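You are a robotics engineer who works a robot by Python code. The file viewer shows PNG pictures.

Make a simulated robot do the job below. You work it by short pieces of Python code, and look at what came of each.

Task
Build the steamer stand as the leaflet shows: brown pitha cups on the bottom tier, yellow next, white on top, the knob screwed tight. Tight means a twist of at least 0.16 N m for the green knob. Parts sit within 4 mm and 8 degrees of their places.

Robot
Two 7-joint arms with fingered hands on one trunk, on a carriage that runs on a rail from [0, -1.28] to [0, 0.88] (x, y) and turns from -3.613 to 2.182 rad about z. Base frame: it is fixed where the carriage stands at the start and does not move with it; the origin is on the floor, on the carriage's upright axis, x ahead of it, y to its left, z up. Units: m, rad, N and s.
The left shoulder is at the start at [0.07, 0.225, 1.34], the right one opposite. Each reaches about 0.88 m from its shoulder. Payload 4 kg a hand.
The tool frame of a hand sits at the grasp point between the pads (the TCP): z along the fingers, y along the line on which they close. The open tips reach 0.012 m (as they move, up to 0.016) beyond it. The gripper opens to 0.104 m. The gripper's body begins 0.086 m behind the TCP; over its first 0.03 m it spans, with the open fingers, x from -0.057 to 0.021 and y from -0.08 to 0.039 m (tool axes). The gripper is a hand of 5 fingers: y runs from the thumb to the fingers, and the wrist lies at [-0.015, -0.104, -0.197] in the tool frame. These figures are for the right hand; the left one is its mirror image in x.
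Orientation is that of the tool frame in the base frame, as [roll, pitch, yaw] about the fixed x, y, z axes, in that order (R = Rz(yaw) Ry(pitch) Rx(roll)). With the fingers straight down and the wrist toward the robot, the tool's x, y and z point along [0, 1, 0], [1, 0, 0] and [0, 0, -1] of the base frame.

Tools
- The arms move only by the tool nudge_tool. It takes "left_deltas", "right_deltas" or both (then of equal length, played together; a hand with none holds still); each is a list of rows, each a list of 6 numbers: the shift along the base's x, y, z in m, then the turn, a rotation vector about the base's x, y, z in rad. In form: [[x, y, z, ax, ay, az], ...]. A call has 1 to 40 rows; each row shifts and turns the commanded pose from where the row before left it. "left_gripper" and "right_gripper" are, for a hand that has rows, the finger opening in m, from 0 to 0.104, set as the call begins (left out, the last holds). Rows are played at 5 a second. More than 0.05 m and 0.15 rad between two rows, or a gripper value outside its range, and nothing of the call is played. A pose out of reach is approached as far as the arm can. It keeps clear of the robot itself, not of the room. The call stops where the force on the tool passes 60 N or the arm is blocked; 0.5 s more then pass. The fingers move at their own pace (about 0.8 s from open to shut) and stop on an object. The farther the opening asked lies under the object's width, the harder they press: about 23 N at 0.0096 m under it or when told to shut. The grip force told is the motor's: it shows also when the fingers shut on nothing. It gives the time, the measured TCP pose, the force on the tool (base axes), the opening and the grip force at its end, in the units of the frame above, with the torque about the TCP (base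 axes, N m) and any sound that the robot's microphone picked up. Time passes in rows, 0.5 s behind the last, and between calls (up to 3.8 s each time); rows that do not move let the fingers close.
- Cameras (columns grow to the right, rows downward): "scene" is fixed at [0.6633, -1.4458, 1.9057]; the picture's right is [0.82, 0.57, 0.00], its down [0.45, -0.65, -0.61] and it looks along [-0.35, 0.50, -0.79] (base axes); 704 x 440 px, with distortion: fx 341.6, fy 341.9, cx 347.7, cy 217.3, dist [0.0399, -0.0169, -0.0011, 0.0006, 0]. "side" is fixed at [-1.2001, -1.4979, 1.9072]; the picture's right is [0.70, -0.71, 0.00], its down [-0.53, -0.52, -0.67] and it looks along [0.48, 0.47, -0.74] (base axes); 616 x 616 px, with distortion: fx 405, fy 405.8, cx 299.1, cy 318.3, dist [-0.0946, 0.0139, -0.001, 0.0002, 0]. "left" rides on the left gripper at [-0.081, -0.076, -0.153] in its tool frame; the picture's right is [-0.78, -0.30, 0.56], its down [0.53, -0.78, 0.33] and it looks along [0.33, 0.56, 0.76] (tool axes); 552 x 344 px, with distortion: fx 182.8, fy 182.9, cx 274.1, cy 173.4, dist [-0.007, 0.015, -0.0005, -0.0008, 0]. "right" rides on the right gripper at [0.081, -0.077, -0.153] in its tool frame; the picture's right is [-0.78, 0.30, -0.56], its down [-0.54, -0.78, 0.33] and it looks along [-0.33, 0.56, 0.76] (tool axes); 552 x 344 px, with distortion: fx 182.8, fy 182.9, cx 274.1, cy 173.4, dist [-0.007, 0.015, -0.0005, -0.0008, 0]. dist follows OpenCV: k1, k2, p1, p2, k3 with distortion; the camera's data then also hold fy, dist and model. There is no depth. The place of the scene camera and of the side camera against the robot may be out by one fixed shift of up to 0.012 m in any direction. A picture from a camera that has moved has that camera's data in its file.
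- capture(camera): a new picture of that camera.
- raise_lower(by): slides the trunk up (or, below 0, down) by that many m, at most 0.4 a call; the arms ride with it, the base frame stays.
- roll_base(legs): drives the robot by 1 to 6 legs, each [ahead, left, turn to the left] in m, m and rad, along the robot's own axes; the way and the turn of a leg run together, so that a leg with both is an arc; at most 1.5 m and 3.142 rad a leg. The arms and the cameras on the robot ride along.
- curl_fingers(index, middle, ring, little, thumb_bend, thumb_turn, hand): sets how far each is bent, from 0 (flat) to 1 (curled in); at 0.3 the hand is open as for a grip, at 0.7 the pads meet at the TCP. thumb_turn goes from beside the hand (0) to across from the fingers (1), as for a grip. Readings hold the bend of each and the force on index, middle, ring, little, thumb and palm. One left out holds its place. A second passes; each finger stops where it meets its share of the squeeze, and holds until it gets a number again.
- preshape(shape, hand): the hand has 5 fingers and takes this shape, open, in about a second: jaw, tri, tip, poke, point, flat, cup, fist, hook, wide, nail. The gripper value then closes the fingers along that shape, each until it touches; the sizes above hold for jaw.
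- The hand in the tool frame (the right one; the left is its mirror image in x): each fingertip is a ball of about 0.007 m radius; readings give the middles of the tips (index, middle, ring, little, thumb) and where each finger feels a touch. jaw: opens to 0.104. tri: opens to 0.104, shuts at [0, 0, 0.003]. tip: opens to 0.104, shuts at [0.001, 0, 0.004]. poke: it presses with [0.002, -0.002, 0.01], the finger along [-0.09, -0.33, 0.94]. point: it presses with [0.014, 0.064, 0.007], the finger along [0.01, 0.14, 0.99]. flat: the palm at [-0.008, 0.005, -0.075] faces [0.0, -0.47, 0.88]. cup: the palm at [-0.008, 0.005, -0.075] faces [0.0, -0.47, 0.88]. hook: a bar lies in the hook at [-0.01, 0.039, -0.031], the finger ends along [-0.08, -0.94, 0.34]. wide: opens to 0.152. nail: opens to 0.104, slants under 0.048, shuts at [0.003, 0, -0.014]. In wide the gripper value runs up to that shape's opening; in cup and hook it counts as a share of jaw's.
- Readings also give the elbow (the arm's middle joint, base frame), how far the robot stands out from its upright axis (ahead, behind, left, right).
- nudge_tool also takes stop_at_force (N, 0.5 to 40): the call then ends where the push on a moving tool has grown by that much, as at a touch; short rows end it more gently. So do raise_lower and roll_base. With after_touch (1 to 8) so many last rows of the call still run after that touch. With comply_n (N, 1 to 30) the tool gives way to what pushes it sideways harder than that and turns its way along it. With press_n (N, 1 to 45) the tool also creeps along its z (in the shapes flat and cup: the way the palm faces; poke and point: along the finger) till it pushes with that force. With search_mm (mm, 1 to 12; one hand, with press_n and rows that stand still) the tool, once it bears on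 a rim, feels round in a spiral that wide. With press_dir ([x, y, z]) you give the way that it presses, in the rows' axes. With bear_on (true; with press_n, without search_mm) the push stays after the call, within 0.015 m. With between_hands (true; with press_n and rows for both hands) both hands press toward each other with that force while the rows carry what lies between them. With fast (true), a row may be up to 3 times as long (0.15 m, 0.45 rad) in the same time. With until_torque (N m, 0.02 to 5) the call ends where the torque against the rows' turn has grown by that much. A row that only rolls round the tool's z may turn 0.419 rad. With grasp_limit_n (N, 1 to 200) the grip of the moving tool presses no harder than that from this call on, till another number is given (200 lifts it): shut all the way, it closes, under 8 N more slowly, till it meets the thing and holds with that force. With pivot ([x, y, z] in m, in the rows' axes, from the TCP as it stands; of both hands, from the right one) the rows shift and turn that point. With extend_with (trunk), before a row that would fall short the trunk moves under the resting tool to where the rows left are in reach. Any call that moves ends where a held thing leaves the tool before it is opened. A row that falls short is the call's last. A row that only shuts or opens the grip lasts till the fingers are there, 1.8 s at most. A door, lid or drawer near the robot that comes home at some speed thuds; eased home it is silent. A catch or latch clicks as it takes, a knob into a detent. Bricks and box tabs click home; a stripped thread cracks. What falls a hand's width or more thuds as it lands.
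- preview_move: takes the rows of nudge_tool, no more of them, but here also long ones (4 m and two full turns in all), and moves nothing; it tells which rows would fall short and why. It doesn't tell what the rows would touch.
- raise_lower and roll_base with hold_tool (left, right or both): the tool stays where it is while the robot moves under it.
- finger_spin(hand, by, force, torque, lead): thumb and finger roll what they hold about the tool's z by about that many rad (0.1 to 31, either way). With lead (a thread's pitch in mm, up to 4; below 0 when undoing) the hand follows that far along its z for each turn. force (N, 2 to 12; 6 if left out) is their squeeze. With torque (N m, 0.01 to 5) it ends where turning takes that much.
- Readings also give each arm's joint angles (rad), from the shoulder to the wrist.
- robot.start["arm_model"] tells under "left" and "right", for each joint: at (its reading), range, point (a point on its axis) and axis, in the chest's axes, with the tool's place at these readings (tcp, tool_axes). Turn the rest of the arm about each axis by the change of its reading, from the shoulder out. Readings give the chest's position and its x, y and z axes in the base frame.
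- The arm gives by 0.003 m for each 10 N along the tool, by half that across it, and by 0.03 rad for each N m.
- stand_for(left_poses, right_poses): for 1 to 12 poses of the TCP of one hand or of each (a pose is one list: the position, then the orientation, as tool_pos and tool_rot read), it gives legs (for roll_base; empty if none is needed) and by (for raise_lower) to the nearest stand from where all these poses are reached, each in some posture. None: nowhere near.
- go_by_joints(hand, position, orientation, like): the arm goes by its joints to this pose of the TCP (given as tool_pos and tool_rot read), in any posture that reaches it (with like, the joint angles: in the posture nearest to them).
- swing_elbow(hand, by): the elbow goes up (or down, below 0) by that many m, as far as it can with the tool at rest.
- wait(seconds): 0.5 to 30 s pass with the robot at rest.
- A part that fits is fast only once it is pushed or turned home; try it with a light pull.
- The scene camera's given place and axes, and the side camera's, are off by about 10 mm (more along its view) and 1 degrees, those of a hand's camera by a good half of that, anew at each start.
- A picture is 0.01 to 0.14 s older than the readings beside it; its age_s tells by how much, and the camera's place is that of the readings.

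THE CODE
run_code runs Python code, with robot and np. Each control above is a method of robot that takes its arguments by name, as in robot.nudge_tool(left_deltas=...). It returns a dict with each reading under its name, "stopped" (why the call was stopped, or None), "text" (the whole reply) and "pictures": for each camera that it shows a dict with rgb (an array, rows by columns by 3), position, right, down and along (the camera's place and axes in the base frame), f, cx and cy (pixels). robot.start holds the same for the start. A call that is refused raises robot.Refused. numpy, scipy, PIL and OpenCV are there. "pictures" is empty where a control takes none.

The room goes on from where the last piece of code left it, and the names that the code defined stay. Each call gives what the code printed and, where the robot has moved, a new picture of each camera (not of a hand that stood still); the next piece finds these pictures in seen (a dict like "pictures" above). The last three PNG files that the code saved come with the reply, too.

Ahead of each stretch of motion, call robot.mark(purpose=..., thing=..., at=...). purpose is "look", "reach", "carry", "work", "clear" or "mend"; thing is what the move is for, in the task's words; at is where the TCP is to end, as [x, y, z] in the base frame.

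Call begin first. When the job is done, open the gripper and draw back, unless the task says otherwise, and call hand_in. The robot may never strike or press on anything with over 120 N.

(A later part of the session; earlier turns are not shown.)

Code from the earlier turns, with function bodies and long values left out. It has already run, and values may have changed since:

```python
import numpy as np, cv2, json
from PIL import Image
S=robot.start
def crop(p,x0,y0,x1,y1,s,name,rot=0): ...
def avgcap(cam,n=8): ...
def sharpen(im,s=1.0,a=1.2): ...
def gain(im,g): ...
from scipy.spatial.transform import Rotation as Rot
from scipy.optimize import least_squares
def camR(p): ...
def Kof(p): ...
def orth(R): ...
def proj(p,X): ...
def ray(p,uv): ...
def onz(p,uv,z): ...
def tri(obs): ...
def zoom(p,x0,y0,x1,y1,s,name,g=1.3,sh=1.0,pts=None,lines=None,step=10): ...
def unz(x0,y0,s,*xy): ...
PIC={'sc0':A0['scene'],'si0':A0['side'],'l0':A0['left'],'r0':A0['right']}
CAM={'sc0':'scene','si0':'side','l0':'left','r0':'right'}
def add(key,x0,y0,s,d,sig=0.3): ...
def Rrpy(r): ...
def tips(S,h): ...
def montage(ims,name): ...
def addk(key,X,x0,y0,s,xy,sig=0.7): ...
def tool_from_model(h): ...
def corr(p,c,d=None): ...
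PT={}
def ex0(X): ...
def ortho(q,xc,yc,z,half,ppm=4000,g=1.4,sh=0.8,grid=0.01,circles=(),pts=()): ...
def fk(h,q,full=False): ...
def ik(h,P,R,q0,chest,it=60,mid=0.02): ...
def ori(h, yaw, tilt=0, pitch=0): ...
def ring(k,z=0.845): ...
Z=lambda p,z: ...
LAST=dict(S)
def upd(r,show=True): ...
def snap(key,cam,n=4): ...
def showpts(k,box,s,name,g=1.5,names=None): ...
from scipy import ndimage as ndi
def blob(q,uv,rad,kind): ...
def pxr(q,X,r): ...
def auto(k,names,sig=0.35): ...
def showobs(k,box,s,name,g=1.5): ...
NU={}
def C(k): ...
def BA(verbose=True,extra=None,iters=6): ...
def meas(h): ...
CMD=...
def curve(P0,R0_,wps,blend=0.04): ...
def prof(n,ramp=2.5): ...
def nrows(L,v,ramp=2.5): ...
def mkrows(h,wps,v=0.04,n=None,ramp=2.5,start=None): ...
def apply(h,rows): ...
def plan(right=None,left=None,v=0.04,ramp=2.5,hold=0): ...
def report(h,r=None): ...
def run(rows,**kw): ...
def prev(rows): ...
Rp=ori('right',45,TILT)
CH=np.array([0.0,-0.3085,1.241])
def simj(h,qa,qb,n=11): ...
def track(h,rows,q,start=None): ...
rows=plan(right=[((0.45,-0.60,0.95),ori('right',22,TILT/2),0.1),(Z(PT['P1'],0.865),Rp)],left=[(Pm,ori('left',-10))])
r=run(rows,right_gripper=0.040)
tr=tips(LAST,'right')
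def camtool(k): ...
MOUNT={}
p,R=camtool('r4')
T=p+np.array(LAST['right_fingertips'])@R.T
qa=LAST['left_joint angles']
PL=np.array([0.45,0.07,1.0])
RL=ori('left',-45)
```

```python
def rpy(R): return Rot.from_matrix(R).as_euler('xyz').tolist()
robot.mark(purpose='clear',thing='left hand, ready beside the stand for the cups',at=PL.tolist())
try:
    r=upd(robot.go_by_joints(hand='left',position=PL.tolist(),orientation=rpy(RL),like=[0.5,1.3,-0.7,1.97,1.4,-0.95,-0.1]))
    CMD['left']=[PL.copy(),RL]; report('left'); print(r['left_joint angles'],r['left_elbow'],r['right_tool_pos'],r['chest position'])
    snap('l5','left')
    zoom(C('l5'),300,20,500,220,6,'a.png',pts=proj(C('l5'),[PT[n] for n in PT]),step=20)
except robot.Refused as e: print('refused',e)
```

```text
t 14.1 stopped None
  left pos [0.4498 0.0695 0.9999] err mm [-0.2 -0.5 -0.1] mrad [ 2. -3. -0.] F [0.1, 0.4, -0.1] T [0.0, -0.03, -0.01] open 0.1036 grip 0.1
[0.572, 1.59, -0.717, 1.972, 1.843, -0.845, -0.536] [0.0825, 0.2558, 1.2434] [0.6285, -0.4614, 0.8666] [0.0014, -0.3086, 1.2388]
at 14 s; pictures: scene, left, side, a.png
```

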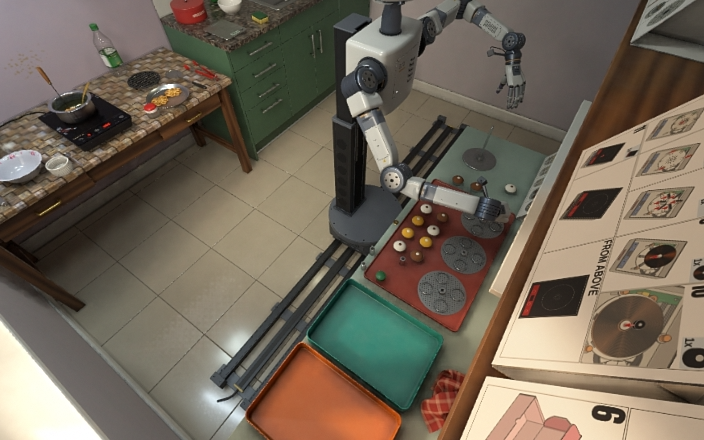

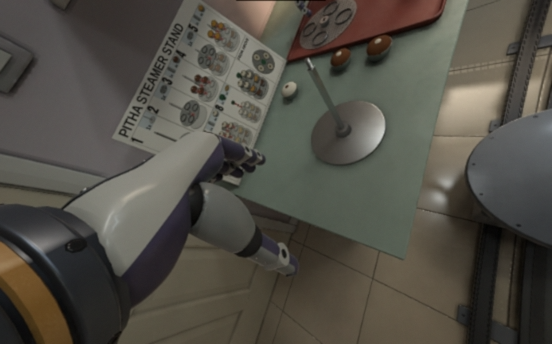

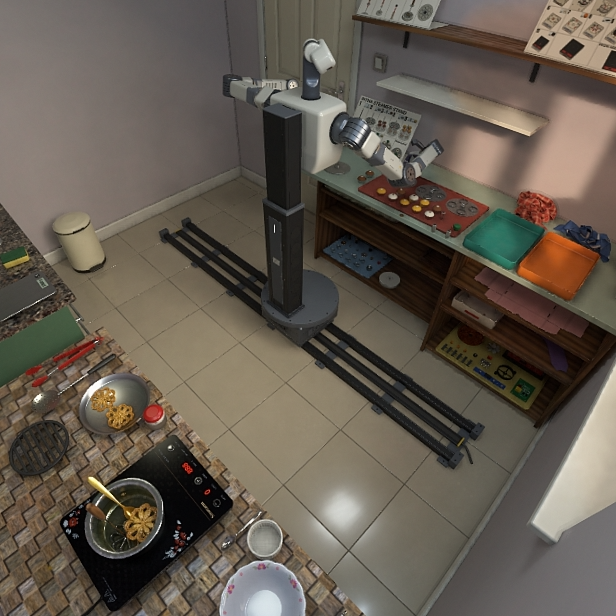

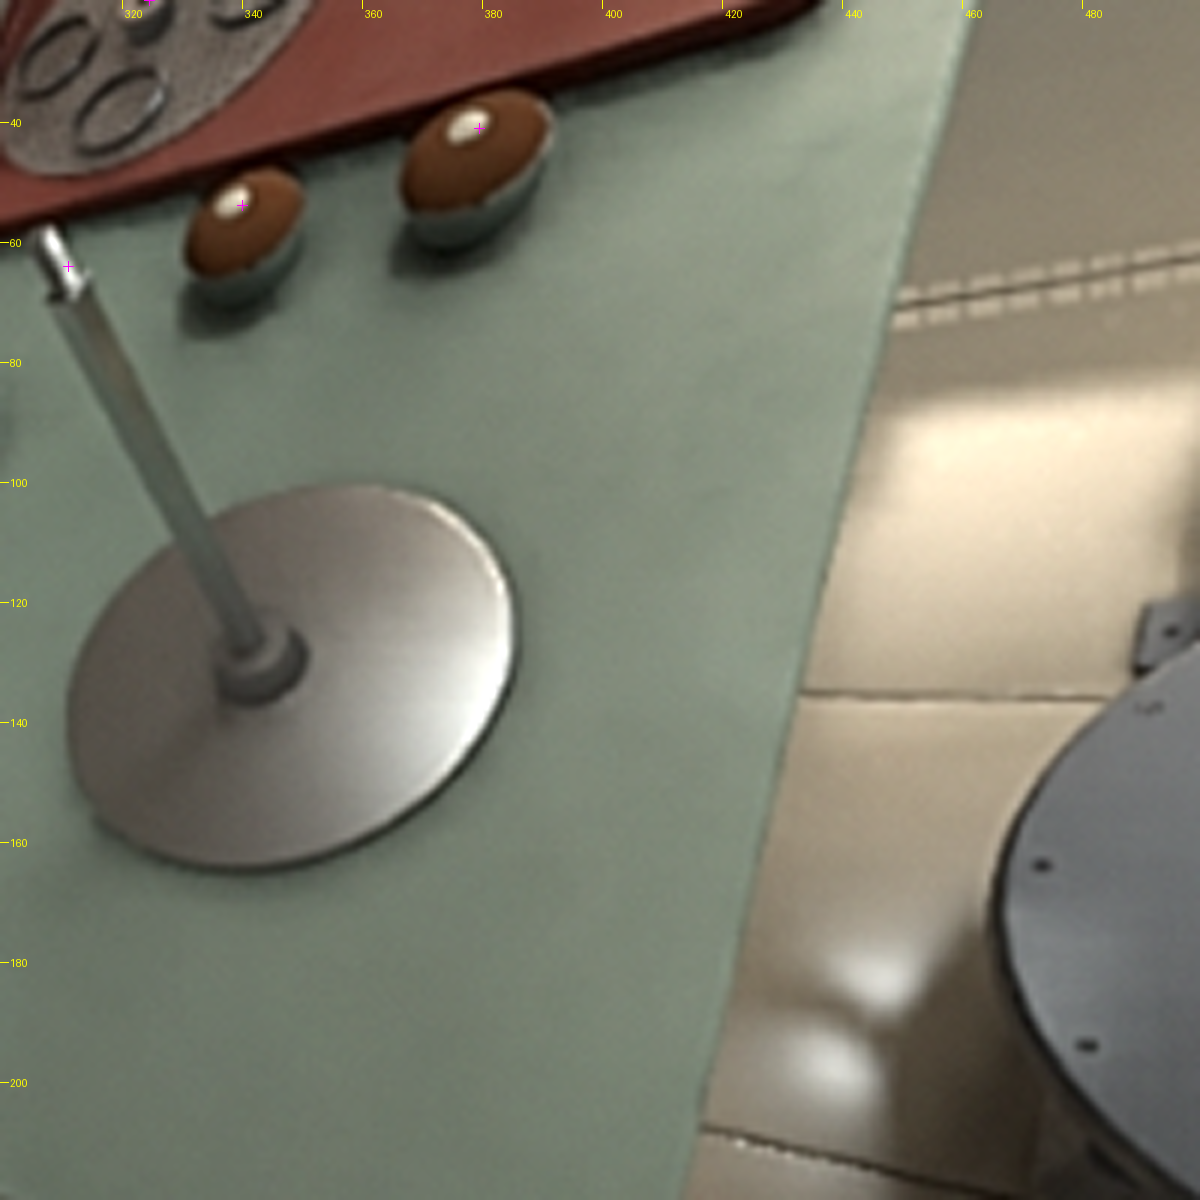

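```python
auto('l5',['W0','B1','B2'])
BA(['P1','B1','B2','W0','ROD'],extra=ex0)
for k in NU: print(k,(NU[k]*1000).round(1))
def circ(c,r,n=48,R=np.eye(3)):
    a=np.linspace(0,2*np.pi,n+1); return np.array(c)+np.c_[r*np.cos(a),r*np.sin(a),0*a]@R.T
RX=PT['ROD']
def rodlines(q,c=None):
    c=RX if c is None else c
    return [proj(q,circ(Z(c,z),r)) for z,r in [(0.802,0.075),(0.817,0.014),(0.976,0.004),(0.989,0.0028)]]
montage([zoom(C('l5'),295,0,395,175,6,None,lines=rodlines(C('l5'))),zoom(C('l5'),295,45,330,85,22,None,lines=rodlines(C('l5')))],'a.png')
montage([zoom(C('l4'),335,100,435,205,6,None,lines=rodlines(C('l4'))),zoom(C('r4'),20,0,170,130,6,None,lines=rodlines(C('r4')))],'b.png')
```

```text
l5 {'W0': [-1.1, -0.5], 'B1': [-1.9, -0.6], 'B2': [-1.5, -0.7]}
cost 82.2 238 big []
left [ 4.5  3.3  3.7  4.8 -8.5 -0. ] [0.8 0.8 0.9 1.7 2.  1.4]
right [-2.1  0.1  5.9 -0.8  1.2 -7.1] [0.6 0.6 0.8 2.  1.9 1.5]
B1 [ 0.4562 -0.3183  0.8298] [0.5 0.5 0.8]
B2 [ 0.5359 -0.3106  0.8296] [0.5 0.5 0.8]
P1 [ 0.6266 -0.4616  0.819 ] [0.5 0.5 1. ]
ROD [ 0.4789 -0.1247  0.9815] [0.6 0.8 2. ]
W0 [ 0.6587 -0.2388  0.8296] [0.6 0.6 0.8]
l0 [-0.2 -0.  -0.1 -0.2 -0.3  0. ]
l1 [-0.3  0.3  0.2  0.6  0.8 -0.1]
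l2 [ 0.1 -0.2  0.  -0.2 -0.   0.4]
r0 [-0.3 -0.3  0.4 -0.5  0.3  0.1]
r1 [-0.1  0.5  0.   0.8  0.2  0.7]
r2 [ 0.2  0.   0.   0.1 -0.4 -0.2]
l4 [-0.3 -0.4  0.1 -0.6  0.6  0.6]
r4 [ 0.2 -0.3 -0.3 -0.4 -0.1 -0.8]
l5 [ 0.7  0.3 -0.1  0.5 -1.2 -1. ]
at 14 s; pictures: a.png, b.png
```

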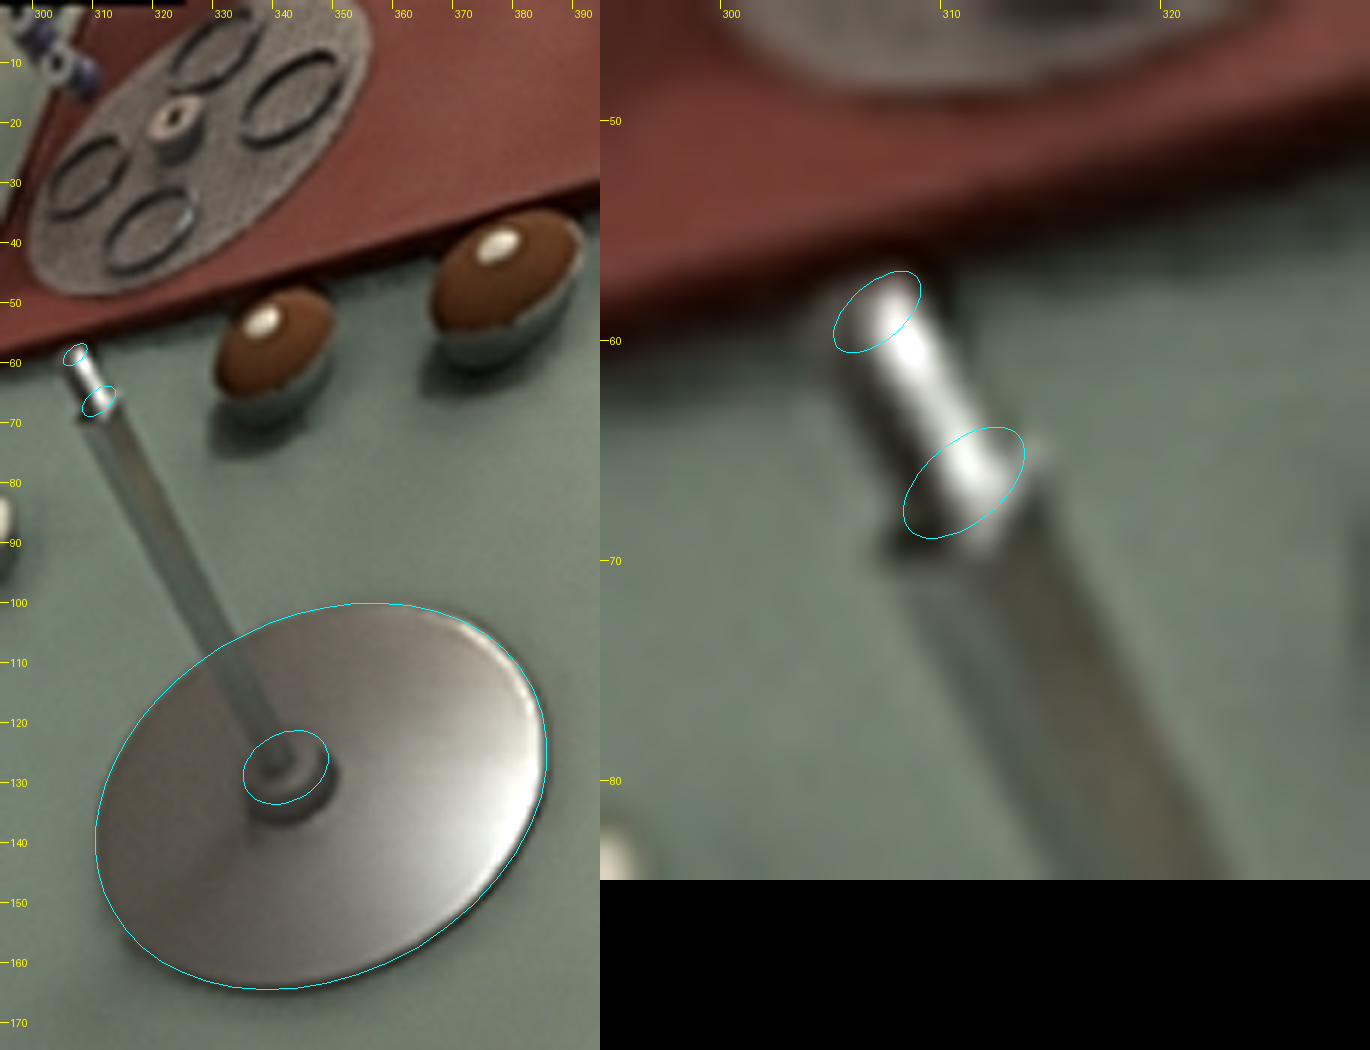

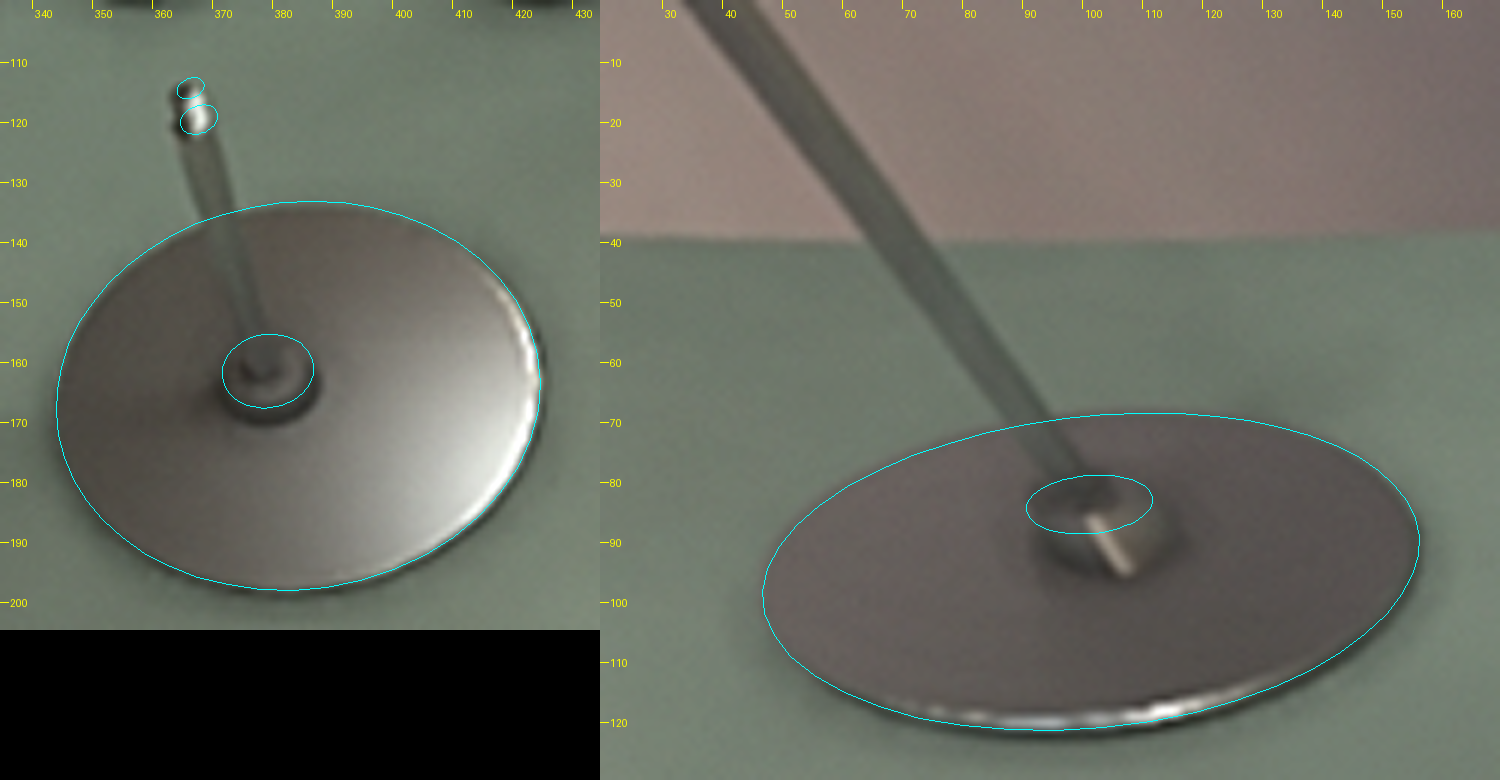

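```python
def vplane(q,c,z0,z1,half=0.015,ppm=10000):
    d=np.array(c[:2])-q['position'][:2]; az=np.arctan2(d[1],d[0]); rt=np.array([np.sin(az),-np.cos(az),0])
    u=np.arange(-half,half,1/ppm)+0.5/ppm; z=np.arange(z1,z0,-1/ppm)
    U,ZZ=np.meshgrid(u,z); X=np.array([c[0],c[1],0])+U[...,None]*rt+ZZ[...,None]*np.array([0,0,1.])
    uv=proj(q,X.reshape(-1,3)).reshape(*U.shape,2).astype(np.float32)
    return cv2.remap(q.get('f32',q['rgb'].astype(np.float32)),uv[...,0],uv[...,1],cv2.INTER_CUBIC),np.degrees(az),u
ims=[]
import matplotlib; matplotlib.use('Agg'); import matplotlib.pyplot as plt
fig,ax=plt.subplots(2,3,figsize=(15,8))
for a,(k,z0,z1) in zip(ax.ravel(),[('r0',0.87,0.90),('r4',0.875,0.90),('l4',0.93,0.96),('l5',0.92,0.96),('l1',0.83,0.87),('sc0',0.87,0.93)]):
    im,az,u=vplane(C(k),RX,0.80,1.0,0.02,5000); ims.append(Image.fromarray(gain(im,1.6)))
    im,az,u=vplane(C(k),RX,z0,z1); pr=im.mean(0)
    for j,cc in enumerate('rgb'): a.plot(u*1000,pr[:,j],cc)
    a.set_title('%s az %.0f'%(k,az)); a.grid(); a.set_xticks(range(-14,15,2))
plt.tight_layout(); plt.savefig('b.png'); plt.close(); montage(ims,'a.png')
```

```text
Traceback (most recent call last):
  File "code24", line 9, in <module>
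    import matplotlib; matplotlib.use('Agg'); import matplotlib.pyplot as plt
    ^^^^^^^^^^^^^^^^^
ModuleNotFoundError: No module named 'matplotlib'
at 14 s; pictures: none, as the robot has not moved
```

```python
ims=[]
for k,z0,z1 in [('r0',0.87,0.90),('r4',0.875,0.90),('l4',0.93,0.96),('l5',0.92,0.96),('l1',0.83,0.87),('sc0',0.87,0.93)]:
    im,az,u=vplane(C(k),RX,0.80,1.0,0.02,5000); ims.append(Image.fromarray(gain(im,1.8)))
    im,az,u=vplane(C(k),RX,z0,z1); pr=im.mean(0)[:,1]
    g=np.gradient(ndi.gaussian_filter1d(pr,3))
    L=(u>-0.008)&(u<-0.002); Rr=(u>0.002)&(u<0.008)
    a=u[L][np.argmax(np.abs(g[L]))]; b=u[Rr][np.argmax(np.abs(g[Rr]))]
    print(k,'az',round(az),'edges',round(a*1000,1),round(b*1000,1),'w',round((b-a)*1000,1),pr[60:241:10].round(0).astype(int).tolist())
montage(ims,'a.png')
```

```text
r0 az 36 edges -6.7 3.8 w 10.5 [94, 92, 86, 78, 74, 72, 73, 74, 74, 75, 75, 76, 79, 86, 92, 95, 96, 96, 96]
r4 az 104 edges -5.4 4.6 w 10.0 [99, 99, 98, 91, 78, 69, 67, 67, 68, 68, 69, 69, 70, 76, 87, 95, 97, 96, 96]
l4 az -30 edges -6.3 3.0 w 9.3 [98, 98, 92, 81, 72, 70, 71, 71, 71, 70, 69, 73, 83, 93, 97, 97, 96, 96, 96]
l5 az -53 edges -6.5 3.9 w 10.4 [99, 98, 90, 79, 72, 71, 70, 69, 69, 68, 68, 68, 73, 84, 93, 96, 96, 95, 95]
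l1 az 98 edges -4.8 3.1 w 7.9 [54, 53, 53, 55, 57, 59, 61, 62, 62, 62, 61, 59, 57, 54, 52, 51, 50, 50, 51]
sc0 az 98 edges -4.8 5.2 w 10.0 [98, 97, 95, 91, 88, 84, 80, 78, 76, 75, 75, 76, 78, 81, 85, 89, 93, 95, 96]
at 14 s; pictures: a.png
```

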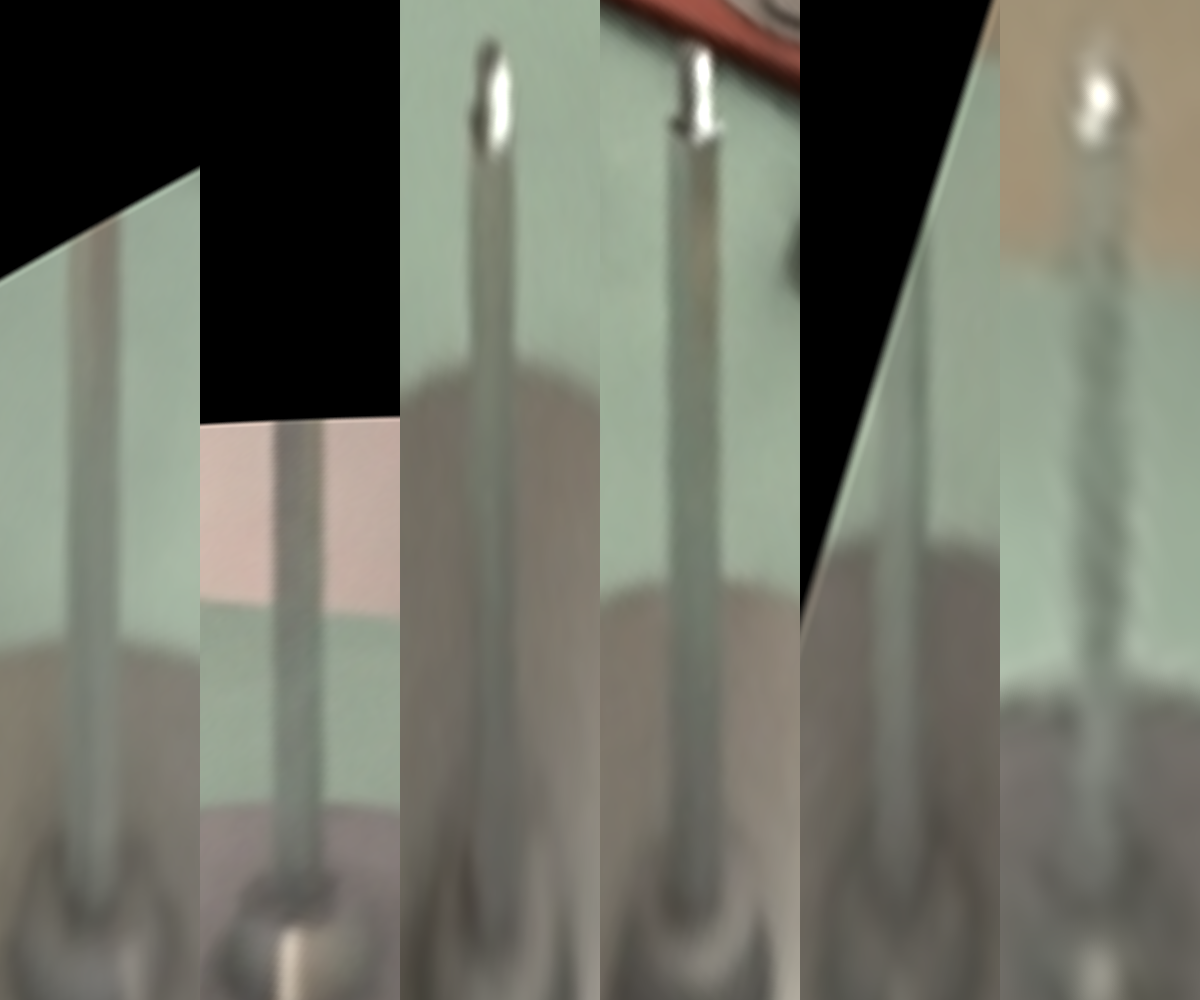

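```python
from scipy.special import erf
def rodfit(q,z0,z1,c=None,ch=1):
    c=RX if c is None else c
    im,az,u=vplane(q,c,z0,z1,0.012); pr=(im.mean(0)[:,ch]/255)**1.0; u=u*1000
    def m(p):
        a,b,s,l,r,i1,i2=p; A=0.5*(1+erf((u-a)/s/1.414)); B=0.5*(1+erf((u-b)/s/1.414))
        return l*(1-A)+(i1+(i2-i1)*(u-a)/(b-a))*(A-B)+r*B
    o=least_squares(lambda p:m(p)-pr,[-5,4,1,pr[0],pr[-1],pr[120],pr[120]])
    return az,o.x[0],o.x[1],o.x[2],np.std(o.fun)*255
WD=[]
for k,zs in [('r0',[(0.875,0.89),(0.89,0.905),(0.905,0.92),(0.92,0.935)]),('r4',[(0.845,0.86),(0.86,0.872),(0.885,0.90),(0.90,0.912)]),('l4',[(0.935,0.95),(0.95,0.965)]),('l5',[(0.895,0.915),(0.915,0.935),(0.935,0.95),(0.95,0.965)])]:
    for z0,z1 in zs:
        az,a,b,s,e=rodfit(C(k),z0,z1); print(k,z0,round(az,1),'mid',round((a+b)/2,2),'w',round(b-a,2),'s',round(s,2),round(e,2)); WD.append((az,b-a,(a+b)/2))
WD=np.array(WD)
o=least_squares(lambda p:p[0]*(np.abs(np.cos(np.radians(WD[:,0]-p[1])))+np.abs(np.sin(np.radians(WD[:,0]-p[1]))))-WD[:,1],[7.5,-10]); print(o.x,o.fun.round(2))
A=np.c_[np.sin(np.radians(WD[:,0])),-np.cos(np.radians(WD[:,0]))]; d=np.linalg.lstsq(A,WD[:,2],rcond=None)[0]; print(d,(A@d-WD[:,2]).round(2))
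montage([ortho(C('l0'),RX[0],RX[1],0.976,0.02,12000),ortho(C('l0'),RX[0],RX[1],0.817,0.02,12000),ortho(C('l4'),RX[0],RX[1],0.817,0.02,12000)],'a.png')
```

```text
r0 0.875 36.0 mid -1.22 w 10.63 s 1.16 0.49
r0 0.89 36.0 mid -1.18 w 10.55 s 1.06 0.43
r0 0.905 36.0 mid -1.27 w 10.08 s 1.11 0.28
r0 0.92 36.0 mid -1.34 w 10.36 s 1.07 0.38
r4 0.845 103.6 mid -0.38 w 10.13 s 1.01 0.23
r4 0.86 103.6 mid -0.29 w 10.07 s 1.03 0.21
r4 0.885 103.6 mid -0.28 w 10.05 s 0.87 0.32
r4 0.9 103.6 mid -0.18 w 10.06 s 0.82 0.43
l4 0.935 -30.3 mid -1.63 w 9.3 s 0.85 0.5
l4 0.95 -30.3 mid -1.69 w 9.44 s 0.84 0.39
l5 0.895 -53.4 mid -1.15 w 10.43 s 1.04 0.21
l5 0.915 -53.4 mid -1.33 w 10.22 s 0.96 0.35
l5 0.935 -53.4 mid -1.34 w 10.26 s 0.85 0.87
l5 0.95 -53.4 mid -1.51 w 10.17 s 0.91 0.73
[  7.4021665  -13.95429485] [-0.21 -0.12  0.35  0.07 -0.15 -0.09 -0.06 -0.08 -0.11 -0.26 -0.01  0.2
  0.16  0.25]
[-0.15028334  1.75665475] [-0.29 -0.33 -0.24 -0.17  0.64  0.56  0.54  0.45  0.19  0.24  0.23  0.41
  0.41  0.58]
at 14 s; pictures: a.png
```

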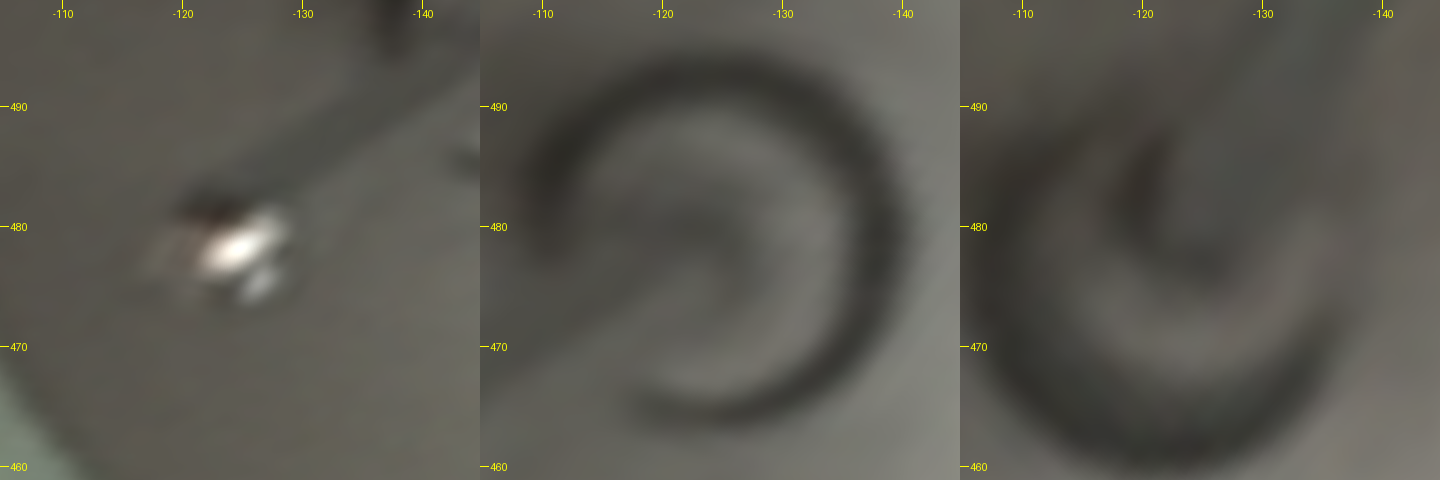

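```python
RX=np.array([0.4787,-0.1229,0.989]); RYAW=-14.0
PITCH=0.00742
GR=np.array([(i,j) for i in range(-10,11) for j in range(-10,11) if 2.6<np.hypot(i,j)<10.25],float)
def okdots():
    P=GR*PITCH; ok=np.ones(len(P),bool)
    for c in [(1,0),(0,1),(-1,0),(0,-1)]:
        d=np.linalg.norm(P-0.053*np.array(c),axis=1); ok&=np.abs(d-0.0222)>0.0055
    return GR[ok]
GD=okdots()
def finddots(q,c,R,tol=0.002,thr=0.12):
    # rectify onto the plate plane, look for a dark dot near each grid point
    ppm=4000; half=0.085; n=int(2*half*ppm); a=(np.arange(n)-n/2+0.5)/ppm
    U,V=np.meshgrid(a,a); X=c+U[...,None]*R[:,0]+V[...,None]*R[:,1]
    uv=proj(q,X.reshape(-1,3)).reshape(n,n,2).astype(np.float32)
    im=cv2.remap(q.get('f32',q['rgb'].astype(np.float32)).astype(np.float32),uv[...,0],uv[...,1],cv2.INTER_CUBIC)
    g=np.log(np.maximum(im.mean(2),3)); resp=ndi.gaussian_filter(g,0.003*ppm)-ndi.gaussian_filter(g,0.0007*ppm)
    out=[]
    for ij in GD:
        x,y=(ij*PITCH*ppm+n/2-0.5); w=int(tol*ppm); xi,yi=int(round(x)),int(round(y))
        if min(xi,yi)-w-14<0 or max(xi,yi)+w+15>n: continue
        win=resp[yi-w:yi+w+1,xi-w:xi+w+1]; k=np.unravel_index(win.argmax(),win.shape)
        if min(k)==0 or max(k)==2*w or win[k]<thr: continue
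        y0,x0=yi-w+k[0],xi-w+k[1]
        ang=np.linspace(0,2*np.pi,12,endpoint=False); rr=g[(y0+13*np.sin(ang)).round().astype(int),(x0+13*np.cos(ang)).round().astype(int)]
        if rr.std()>0.5*(rr.mean()-g[y0,x0]) or rr.min()<g[y0,x0]+0.03: continue
        dx=0.5*(resp[y0,x0-1]-resp[y0,x0+1])/(resp[y0,x0-1]-2*resp[y0,x0]+resp[y0,x0+1]); dy=0.5*(resp[y0-1,x0]-resp[y0+1,x0])/(resp[y0-1,x0]-2*resp[y0,x0]+resp[y0+1,x0])
        p=(np.array([x0+dx,y0+dy])-n/2+0.5)/ppm
        out.append((ij,proj(q,c+R[:,:2]@p)[0]))
    return out
def fitplate(qs,c,R,flat=False,fitpitch=False,rounds=3,tol=0.003,thr=0.06,fixz=False):
    global PITCH
    c=np.array(c,float)
    for it in range(rounds):
        D=[finddots(q,c,R,tol if it==0 else 0.002,thr) for q in qs]
        def res(x):
            RR=Rot.from_rotvec(x[3:6]).as_matrix()@R; r=[]
            for q,d in zip(qs,D):
                if d: r.append((proj(q,c+x[:3]+np.array([a for a,b in d])*(PITCH+x[6])@RR[:,:2].T)-np.array([b for a,b in d])).ravel())
            return np.r_[np.concatenate(r),x[3:5]*(1e5 if flat else 1),x[6]*(1 if fitpitch else 1e8),x[2]*(1e6 if fixz else 1)]
        o=least_squares(res,np.zeros(7),loss='soft_l1',f_scale=0.2,x_scale=1e-3)
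        c=c+o.x[:3]; R=Rot.from_rotvec(o.x[3:6]).as_matrix()@R; PITCH+=o.x[6]
    print('plate',c.round(4),'rotvec deg',np.degrees(Rot.from_matrix(R).as_rotvec()).round(2),'n',[len(d) for d in D],'rms',np.sqrt(np.mean(o.fun**2)).round(2),'pitch',round(PITCH*1000,3))
    return c,R
c0=np.array([0.627,-0.462,0.806])
for ks in (['r4','l2'],['r4','l0'],['l2','l0'],['r4','l2','l0','l1']):
    PITCH=0.00742; c1,R1=fitplate([C(k) for k in ks],c0,np.eye(3),flat=True,fitpitch=True)
c1,R1=fitplate([C('r4')],c1,R1)
c2,R2=fitplate([C('l2'),C('l1')],Z(PT['P2'],0.806),np.eye(3),flat=True,fixz=True)
```

```text
plate [ 0.6273 -0.4615  0.8027] rotvec deg [0.   0.   0.21] n [136, 156] rms 0.18 pitch 7.507
plate [ 0.6267 -0.4622  0.8052] rotvec deg [0.   0.   0.26] n [136, 165] rms 0.1 pitch 7.434
plate [ 0.6265 -0.4616  0.8065] rotvec deg [0.   0.   0.27] n [156, 165] rms 0.11 pitch 7.407
plate [ 0.6266 -0.462   0.8055] rotvec deg [-0.    0.    0.27] n [136, 156, 165, 122] rms 0.17 pitch 7.421
plate [ 0.6266 -0.4623  0.8057] rotvec deg [0.09 0.22 0.22] n [137] rms 0.1 pitch 7.421
plate [ 0.6269 -0.6468  0.806 ] rotvec deg [-0.   -0.    1.02] n [50, 51] rms 0.61 pitch 7.421
at 14 s; pictures: none, as the robot has not moved
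```

```python
PIN=np.array([-0.0005,-0.0004,0.0037])
OFF={'right':np.array([0.0008,-0.0002,0.0005]),'left':np.zeros(3)}
def tcp_for(h,pinch,R,pin=None):
    pin=PIN*([1,1,1] if h=='right' else [-1,1,1]) if pin is None else pin
    return np.array(pinch)-R@pin-OFF[h]
tg=tcp_for('right',(0.6267,-0.462,0.8140),Rp); print(tg)
robot.mark(purpose='reach',thing='first steamer plate',at=tg.tolist())
r=run(plan(right=[(tg,Rp)],v=0.016,ramp=2))
snap('r5','right'); print(camtool('r5')[0].round(4),tips(LAST,'right')[[0,4]].round(4),LAST['right_finger forces'])
c1b,R1b=fitplate([C('r5')],c1,R1)
zoom(C('r5'),220,150,340,270,9,'a.png',g=1.6,pts=proj(C('r5'),tips(LAST,'right')[[0,4]]));
```

```text
[ 0.6270556  -0.46238991  0.81702372]
t 15.7 stopped None
  right pos [ 0.6279 -0.4619  0.8203] err mm [0.8 0.5 3.3] mrad [ 3. -3. -1.] F [-0.2, -1.5, 5.8] T [-0.09, 0.09, 0.03] open 0.0406 grip 0.2
["right joints allow a turn about the tool's z of: [2.269, -0.349]"]
[ 0.6278 -0.4618  0.8197] [[ 0.6462 -0.4417  0.8164]
 [ 0.6057 -0.4805  0.818 ]] [0.8, 0.1, 0.0, 0.0, 5.2, 0.1]
plate [ 0.6242 -0.4612  0.8062] rotvec deg [ 0.04  0.35 -0.49] n [98] rms 0.31 pitch 7.421
at 16 s; pictures: scene, right, side, a.png
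```

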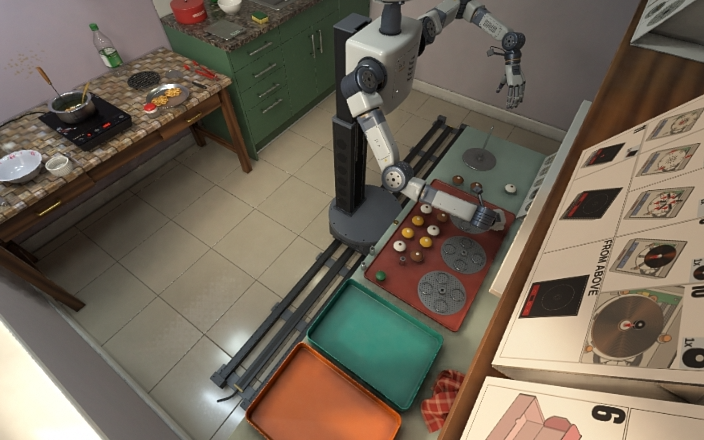

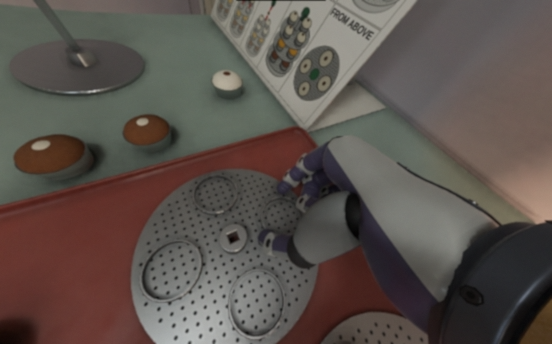

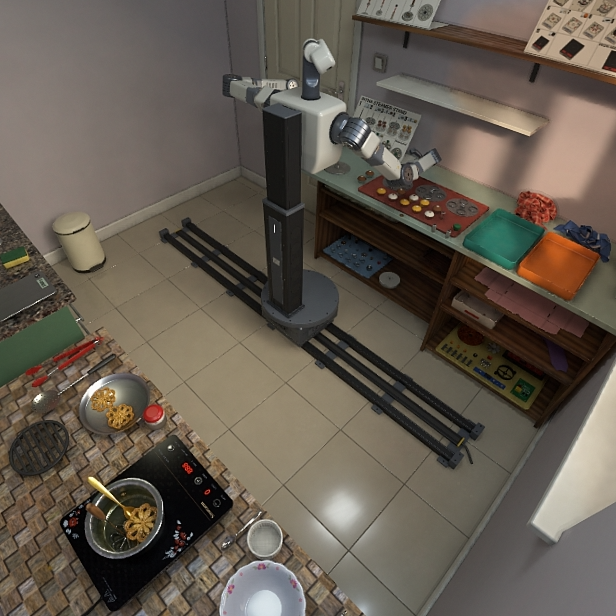

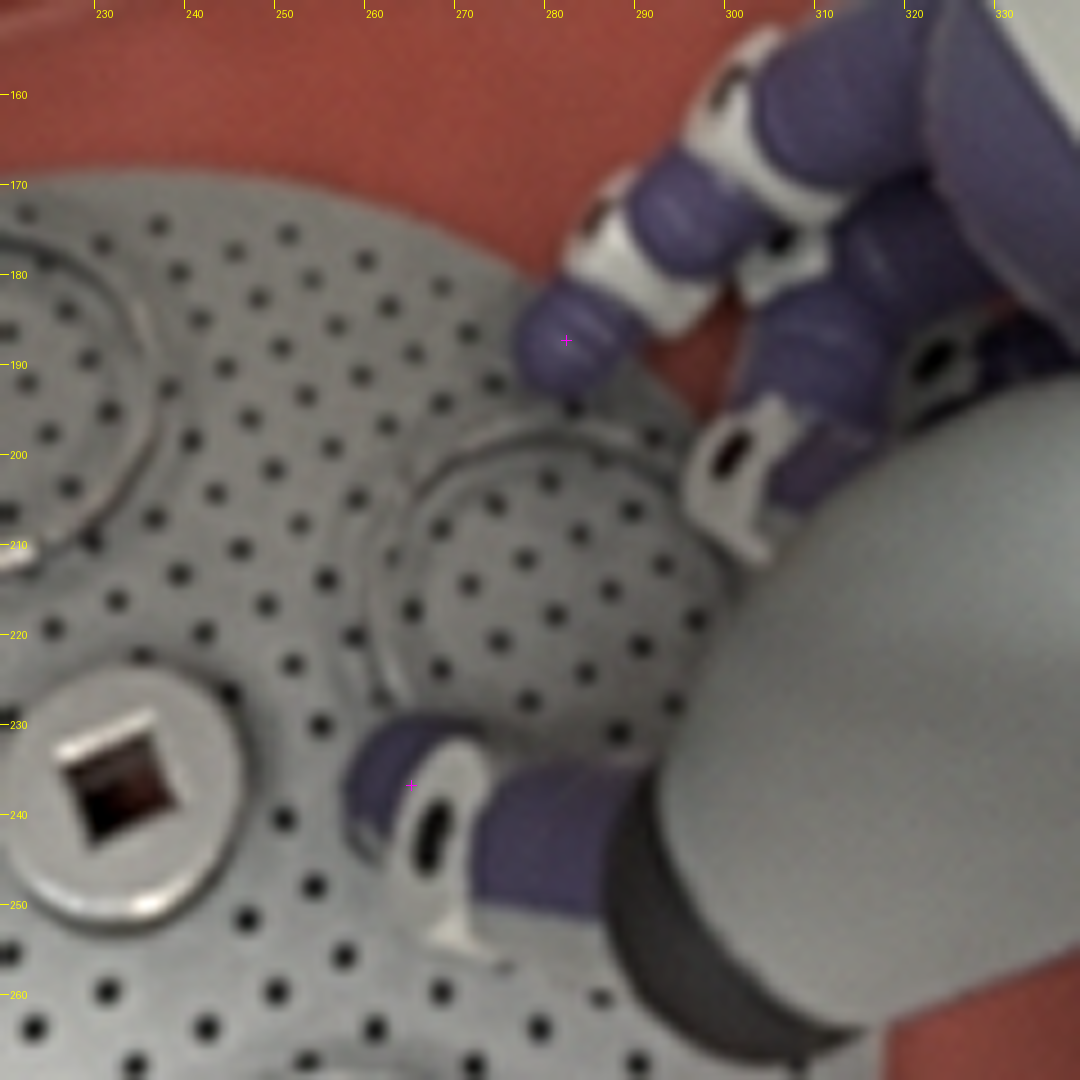

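```python
print(r['text'])
auto('r5',['W0','B1','B2'])
hub=onz(C('r5'),unz(220,150,9,(118,790)),0.8185)[0]; print('hub',hub)
snap('l6','left');snap('sc2','scene');snap('si2','side')
montage([zoom(C('l5'),280,0,440,80,5,None),zoom(C('l6'),280,0,440,80,5,None)],'a.png')
ortho(C('r5'),hub[0],hub[1],0.8055,0.12,4500,grid=0.02).save('b.png')
montage([zoom(C('sc2'),420,165,530,260,8,None),zoom(C('si2'),360,130,460,215,8,None)],'c.png')
print(np.array(plan(right=[(tg+[0,0,0.048],Rp)],v=0.016,ramp=2)['right_deltas']).round(4))
```

```text
clock: 15.7
left_tool_pos: [0.4482, 0.07, 1.0005]
left_tool_rot: [3.14, -0.001, 0.784]
left_force: [0.9, 0.1, 0.5]
left_torque: [-0.03, 0.01, 0.02]
left_opening: 0.1036
left_finger_force: 0.1
left_shape: jaw
left_bend: [0.3, 0.3, 0.3, 0.3, 0.3, 0.97]
left_finger forces: [0.0, 0.1, 0.0, 0.1, 0.0, 0.0]
left_fingertips: [[-0.006, 0.0585, 0.0036], [0.0115, 0.0592, 0.0039], [0.0277, 0.0596, 0.0007], [0.0433, 0.0573, -0.0189], [-0.0001, -0.0586, 0.0019]]
left_joint angles: [0.572, 1.59, -0.717, 1.972, 1.843, -0.845, -0.536]
left_elbow: [0.0842, 0.2563, 1.2448]
right_tool_pos: [0.6279, -0.4619, 0.8203]
right_tool_rot: [3.137, -0.471, 2.357]
right_force: [-0.2, -1.5, 5.8]
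right_torque: [-0.09, 0.09, 0.03]
right_opening: 0.0406
right_finger_force: 0.2
right_shape: tip
right_bend: [0.54, 0.93, 0.95, 0.96, 0.54, 1.0]
right_finger forces: [0.8, 0.1, 0.0, 0.0, 5.2, 0.1]
right_fingertips: [[-0.0006, 0.0272, 0.0042], [-0.0089, -0.0044, -0.0471], [-0.0246, -0.007, -0.0544], [-0.0371, -0.0086, -0.0619], [0.0012, -0.0289, 0.0031]]
right_touch: [[-0.005, 0.0291, 0.0112], -, -, -, [-0.0049, -0.0311, 0.01]]
right_joint angles: [0.749, 0.297, -0.37, 0.878, 1.218, -1.328, -0.648]
right_elbow: [0.3072, -0.6238, 1.0119]
right joints allow a turn about the tool's z of: [2.269, -0.349]
trunk travel left (down, up): [-0.735, 0.205]
robot x, y, heading: [0.002, -0.3085, -0.001]
stands out: [0.71, 0.228, 1.41, 1.191]
chest position: [-0.0011, -0.3094, 1.2395]
chest axes: [[1.0, 0.0022, 0.0007], [-0.0022, 1.0, 0.0], [-0.0007, 0.0, 1.0]]
r5 {'W0': [-0.1, 0.2], 'B1': [-1.2, 0.0], 'B2': [-0.6, 0.1]}
hub [ 0.57939139 -0.46837154  0.8185    ]
[[ 0.     0.     0.003 -0.     0.     0.   ]
 [ 0.     0.     0.009  0.    -0.    -0.   ]
 [ 0.     0.     0.012  0.     0.     0.   ]
 [ 0.     0.     0.012  0.     0.    -0.   ]
 [ 0.     0.     0.009  0.     0.     0.   ]
 [ 0.     0.     0.003  0.     0.     0.   ]]
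at 16 s; pictures: a.png, b.png, c.png
```

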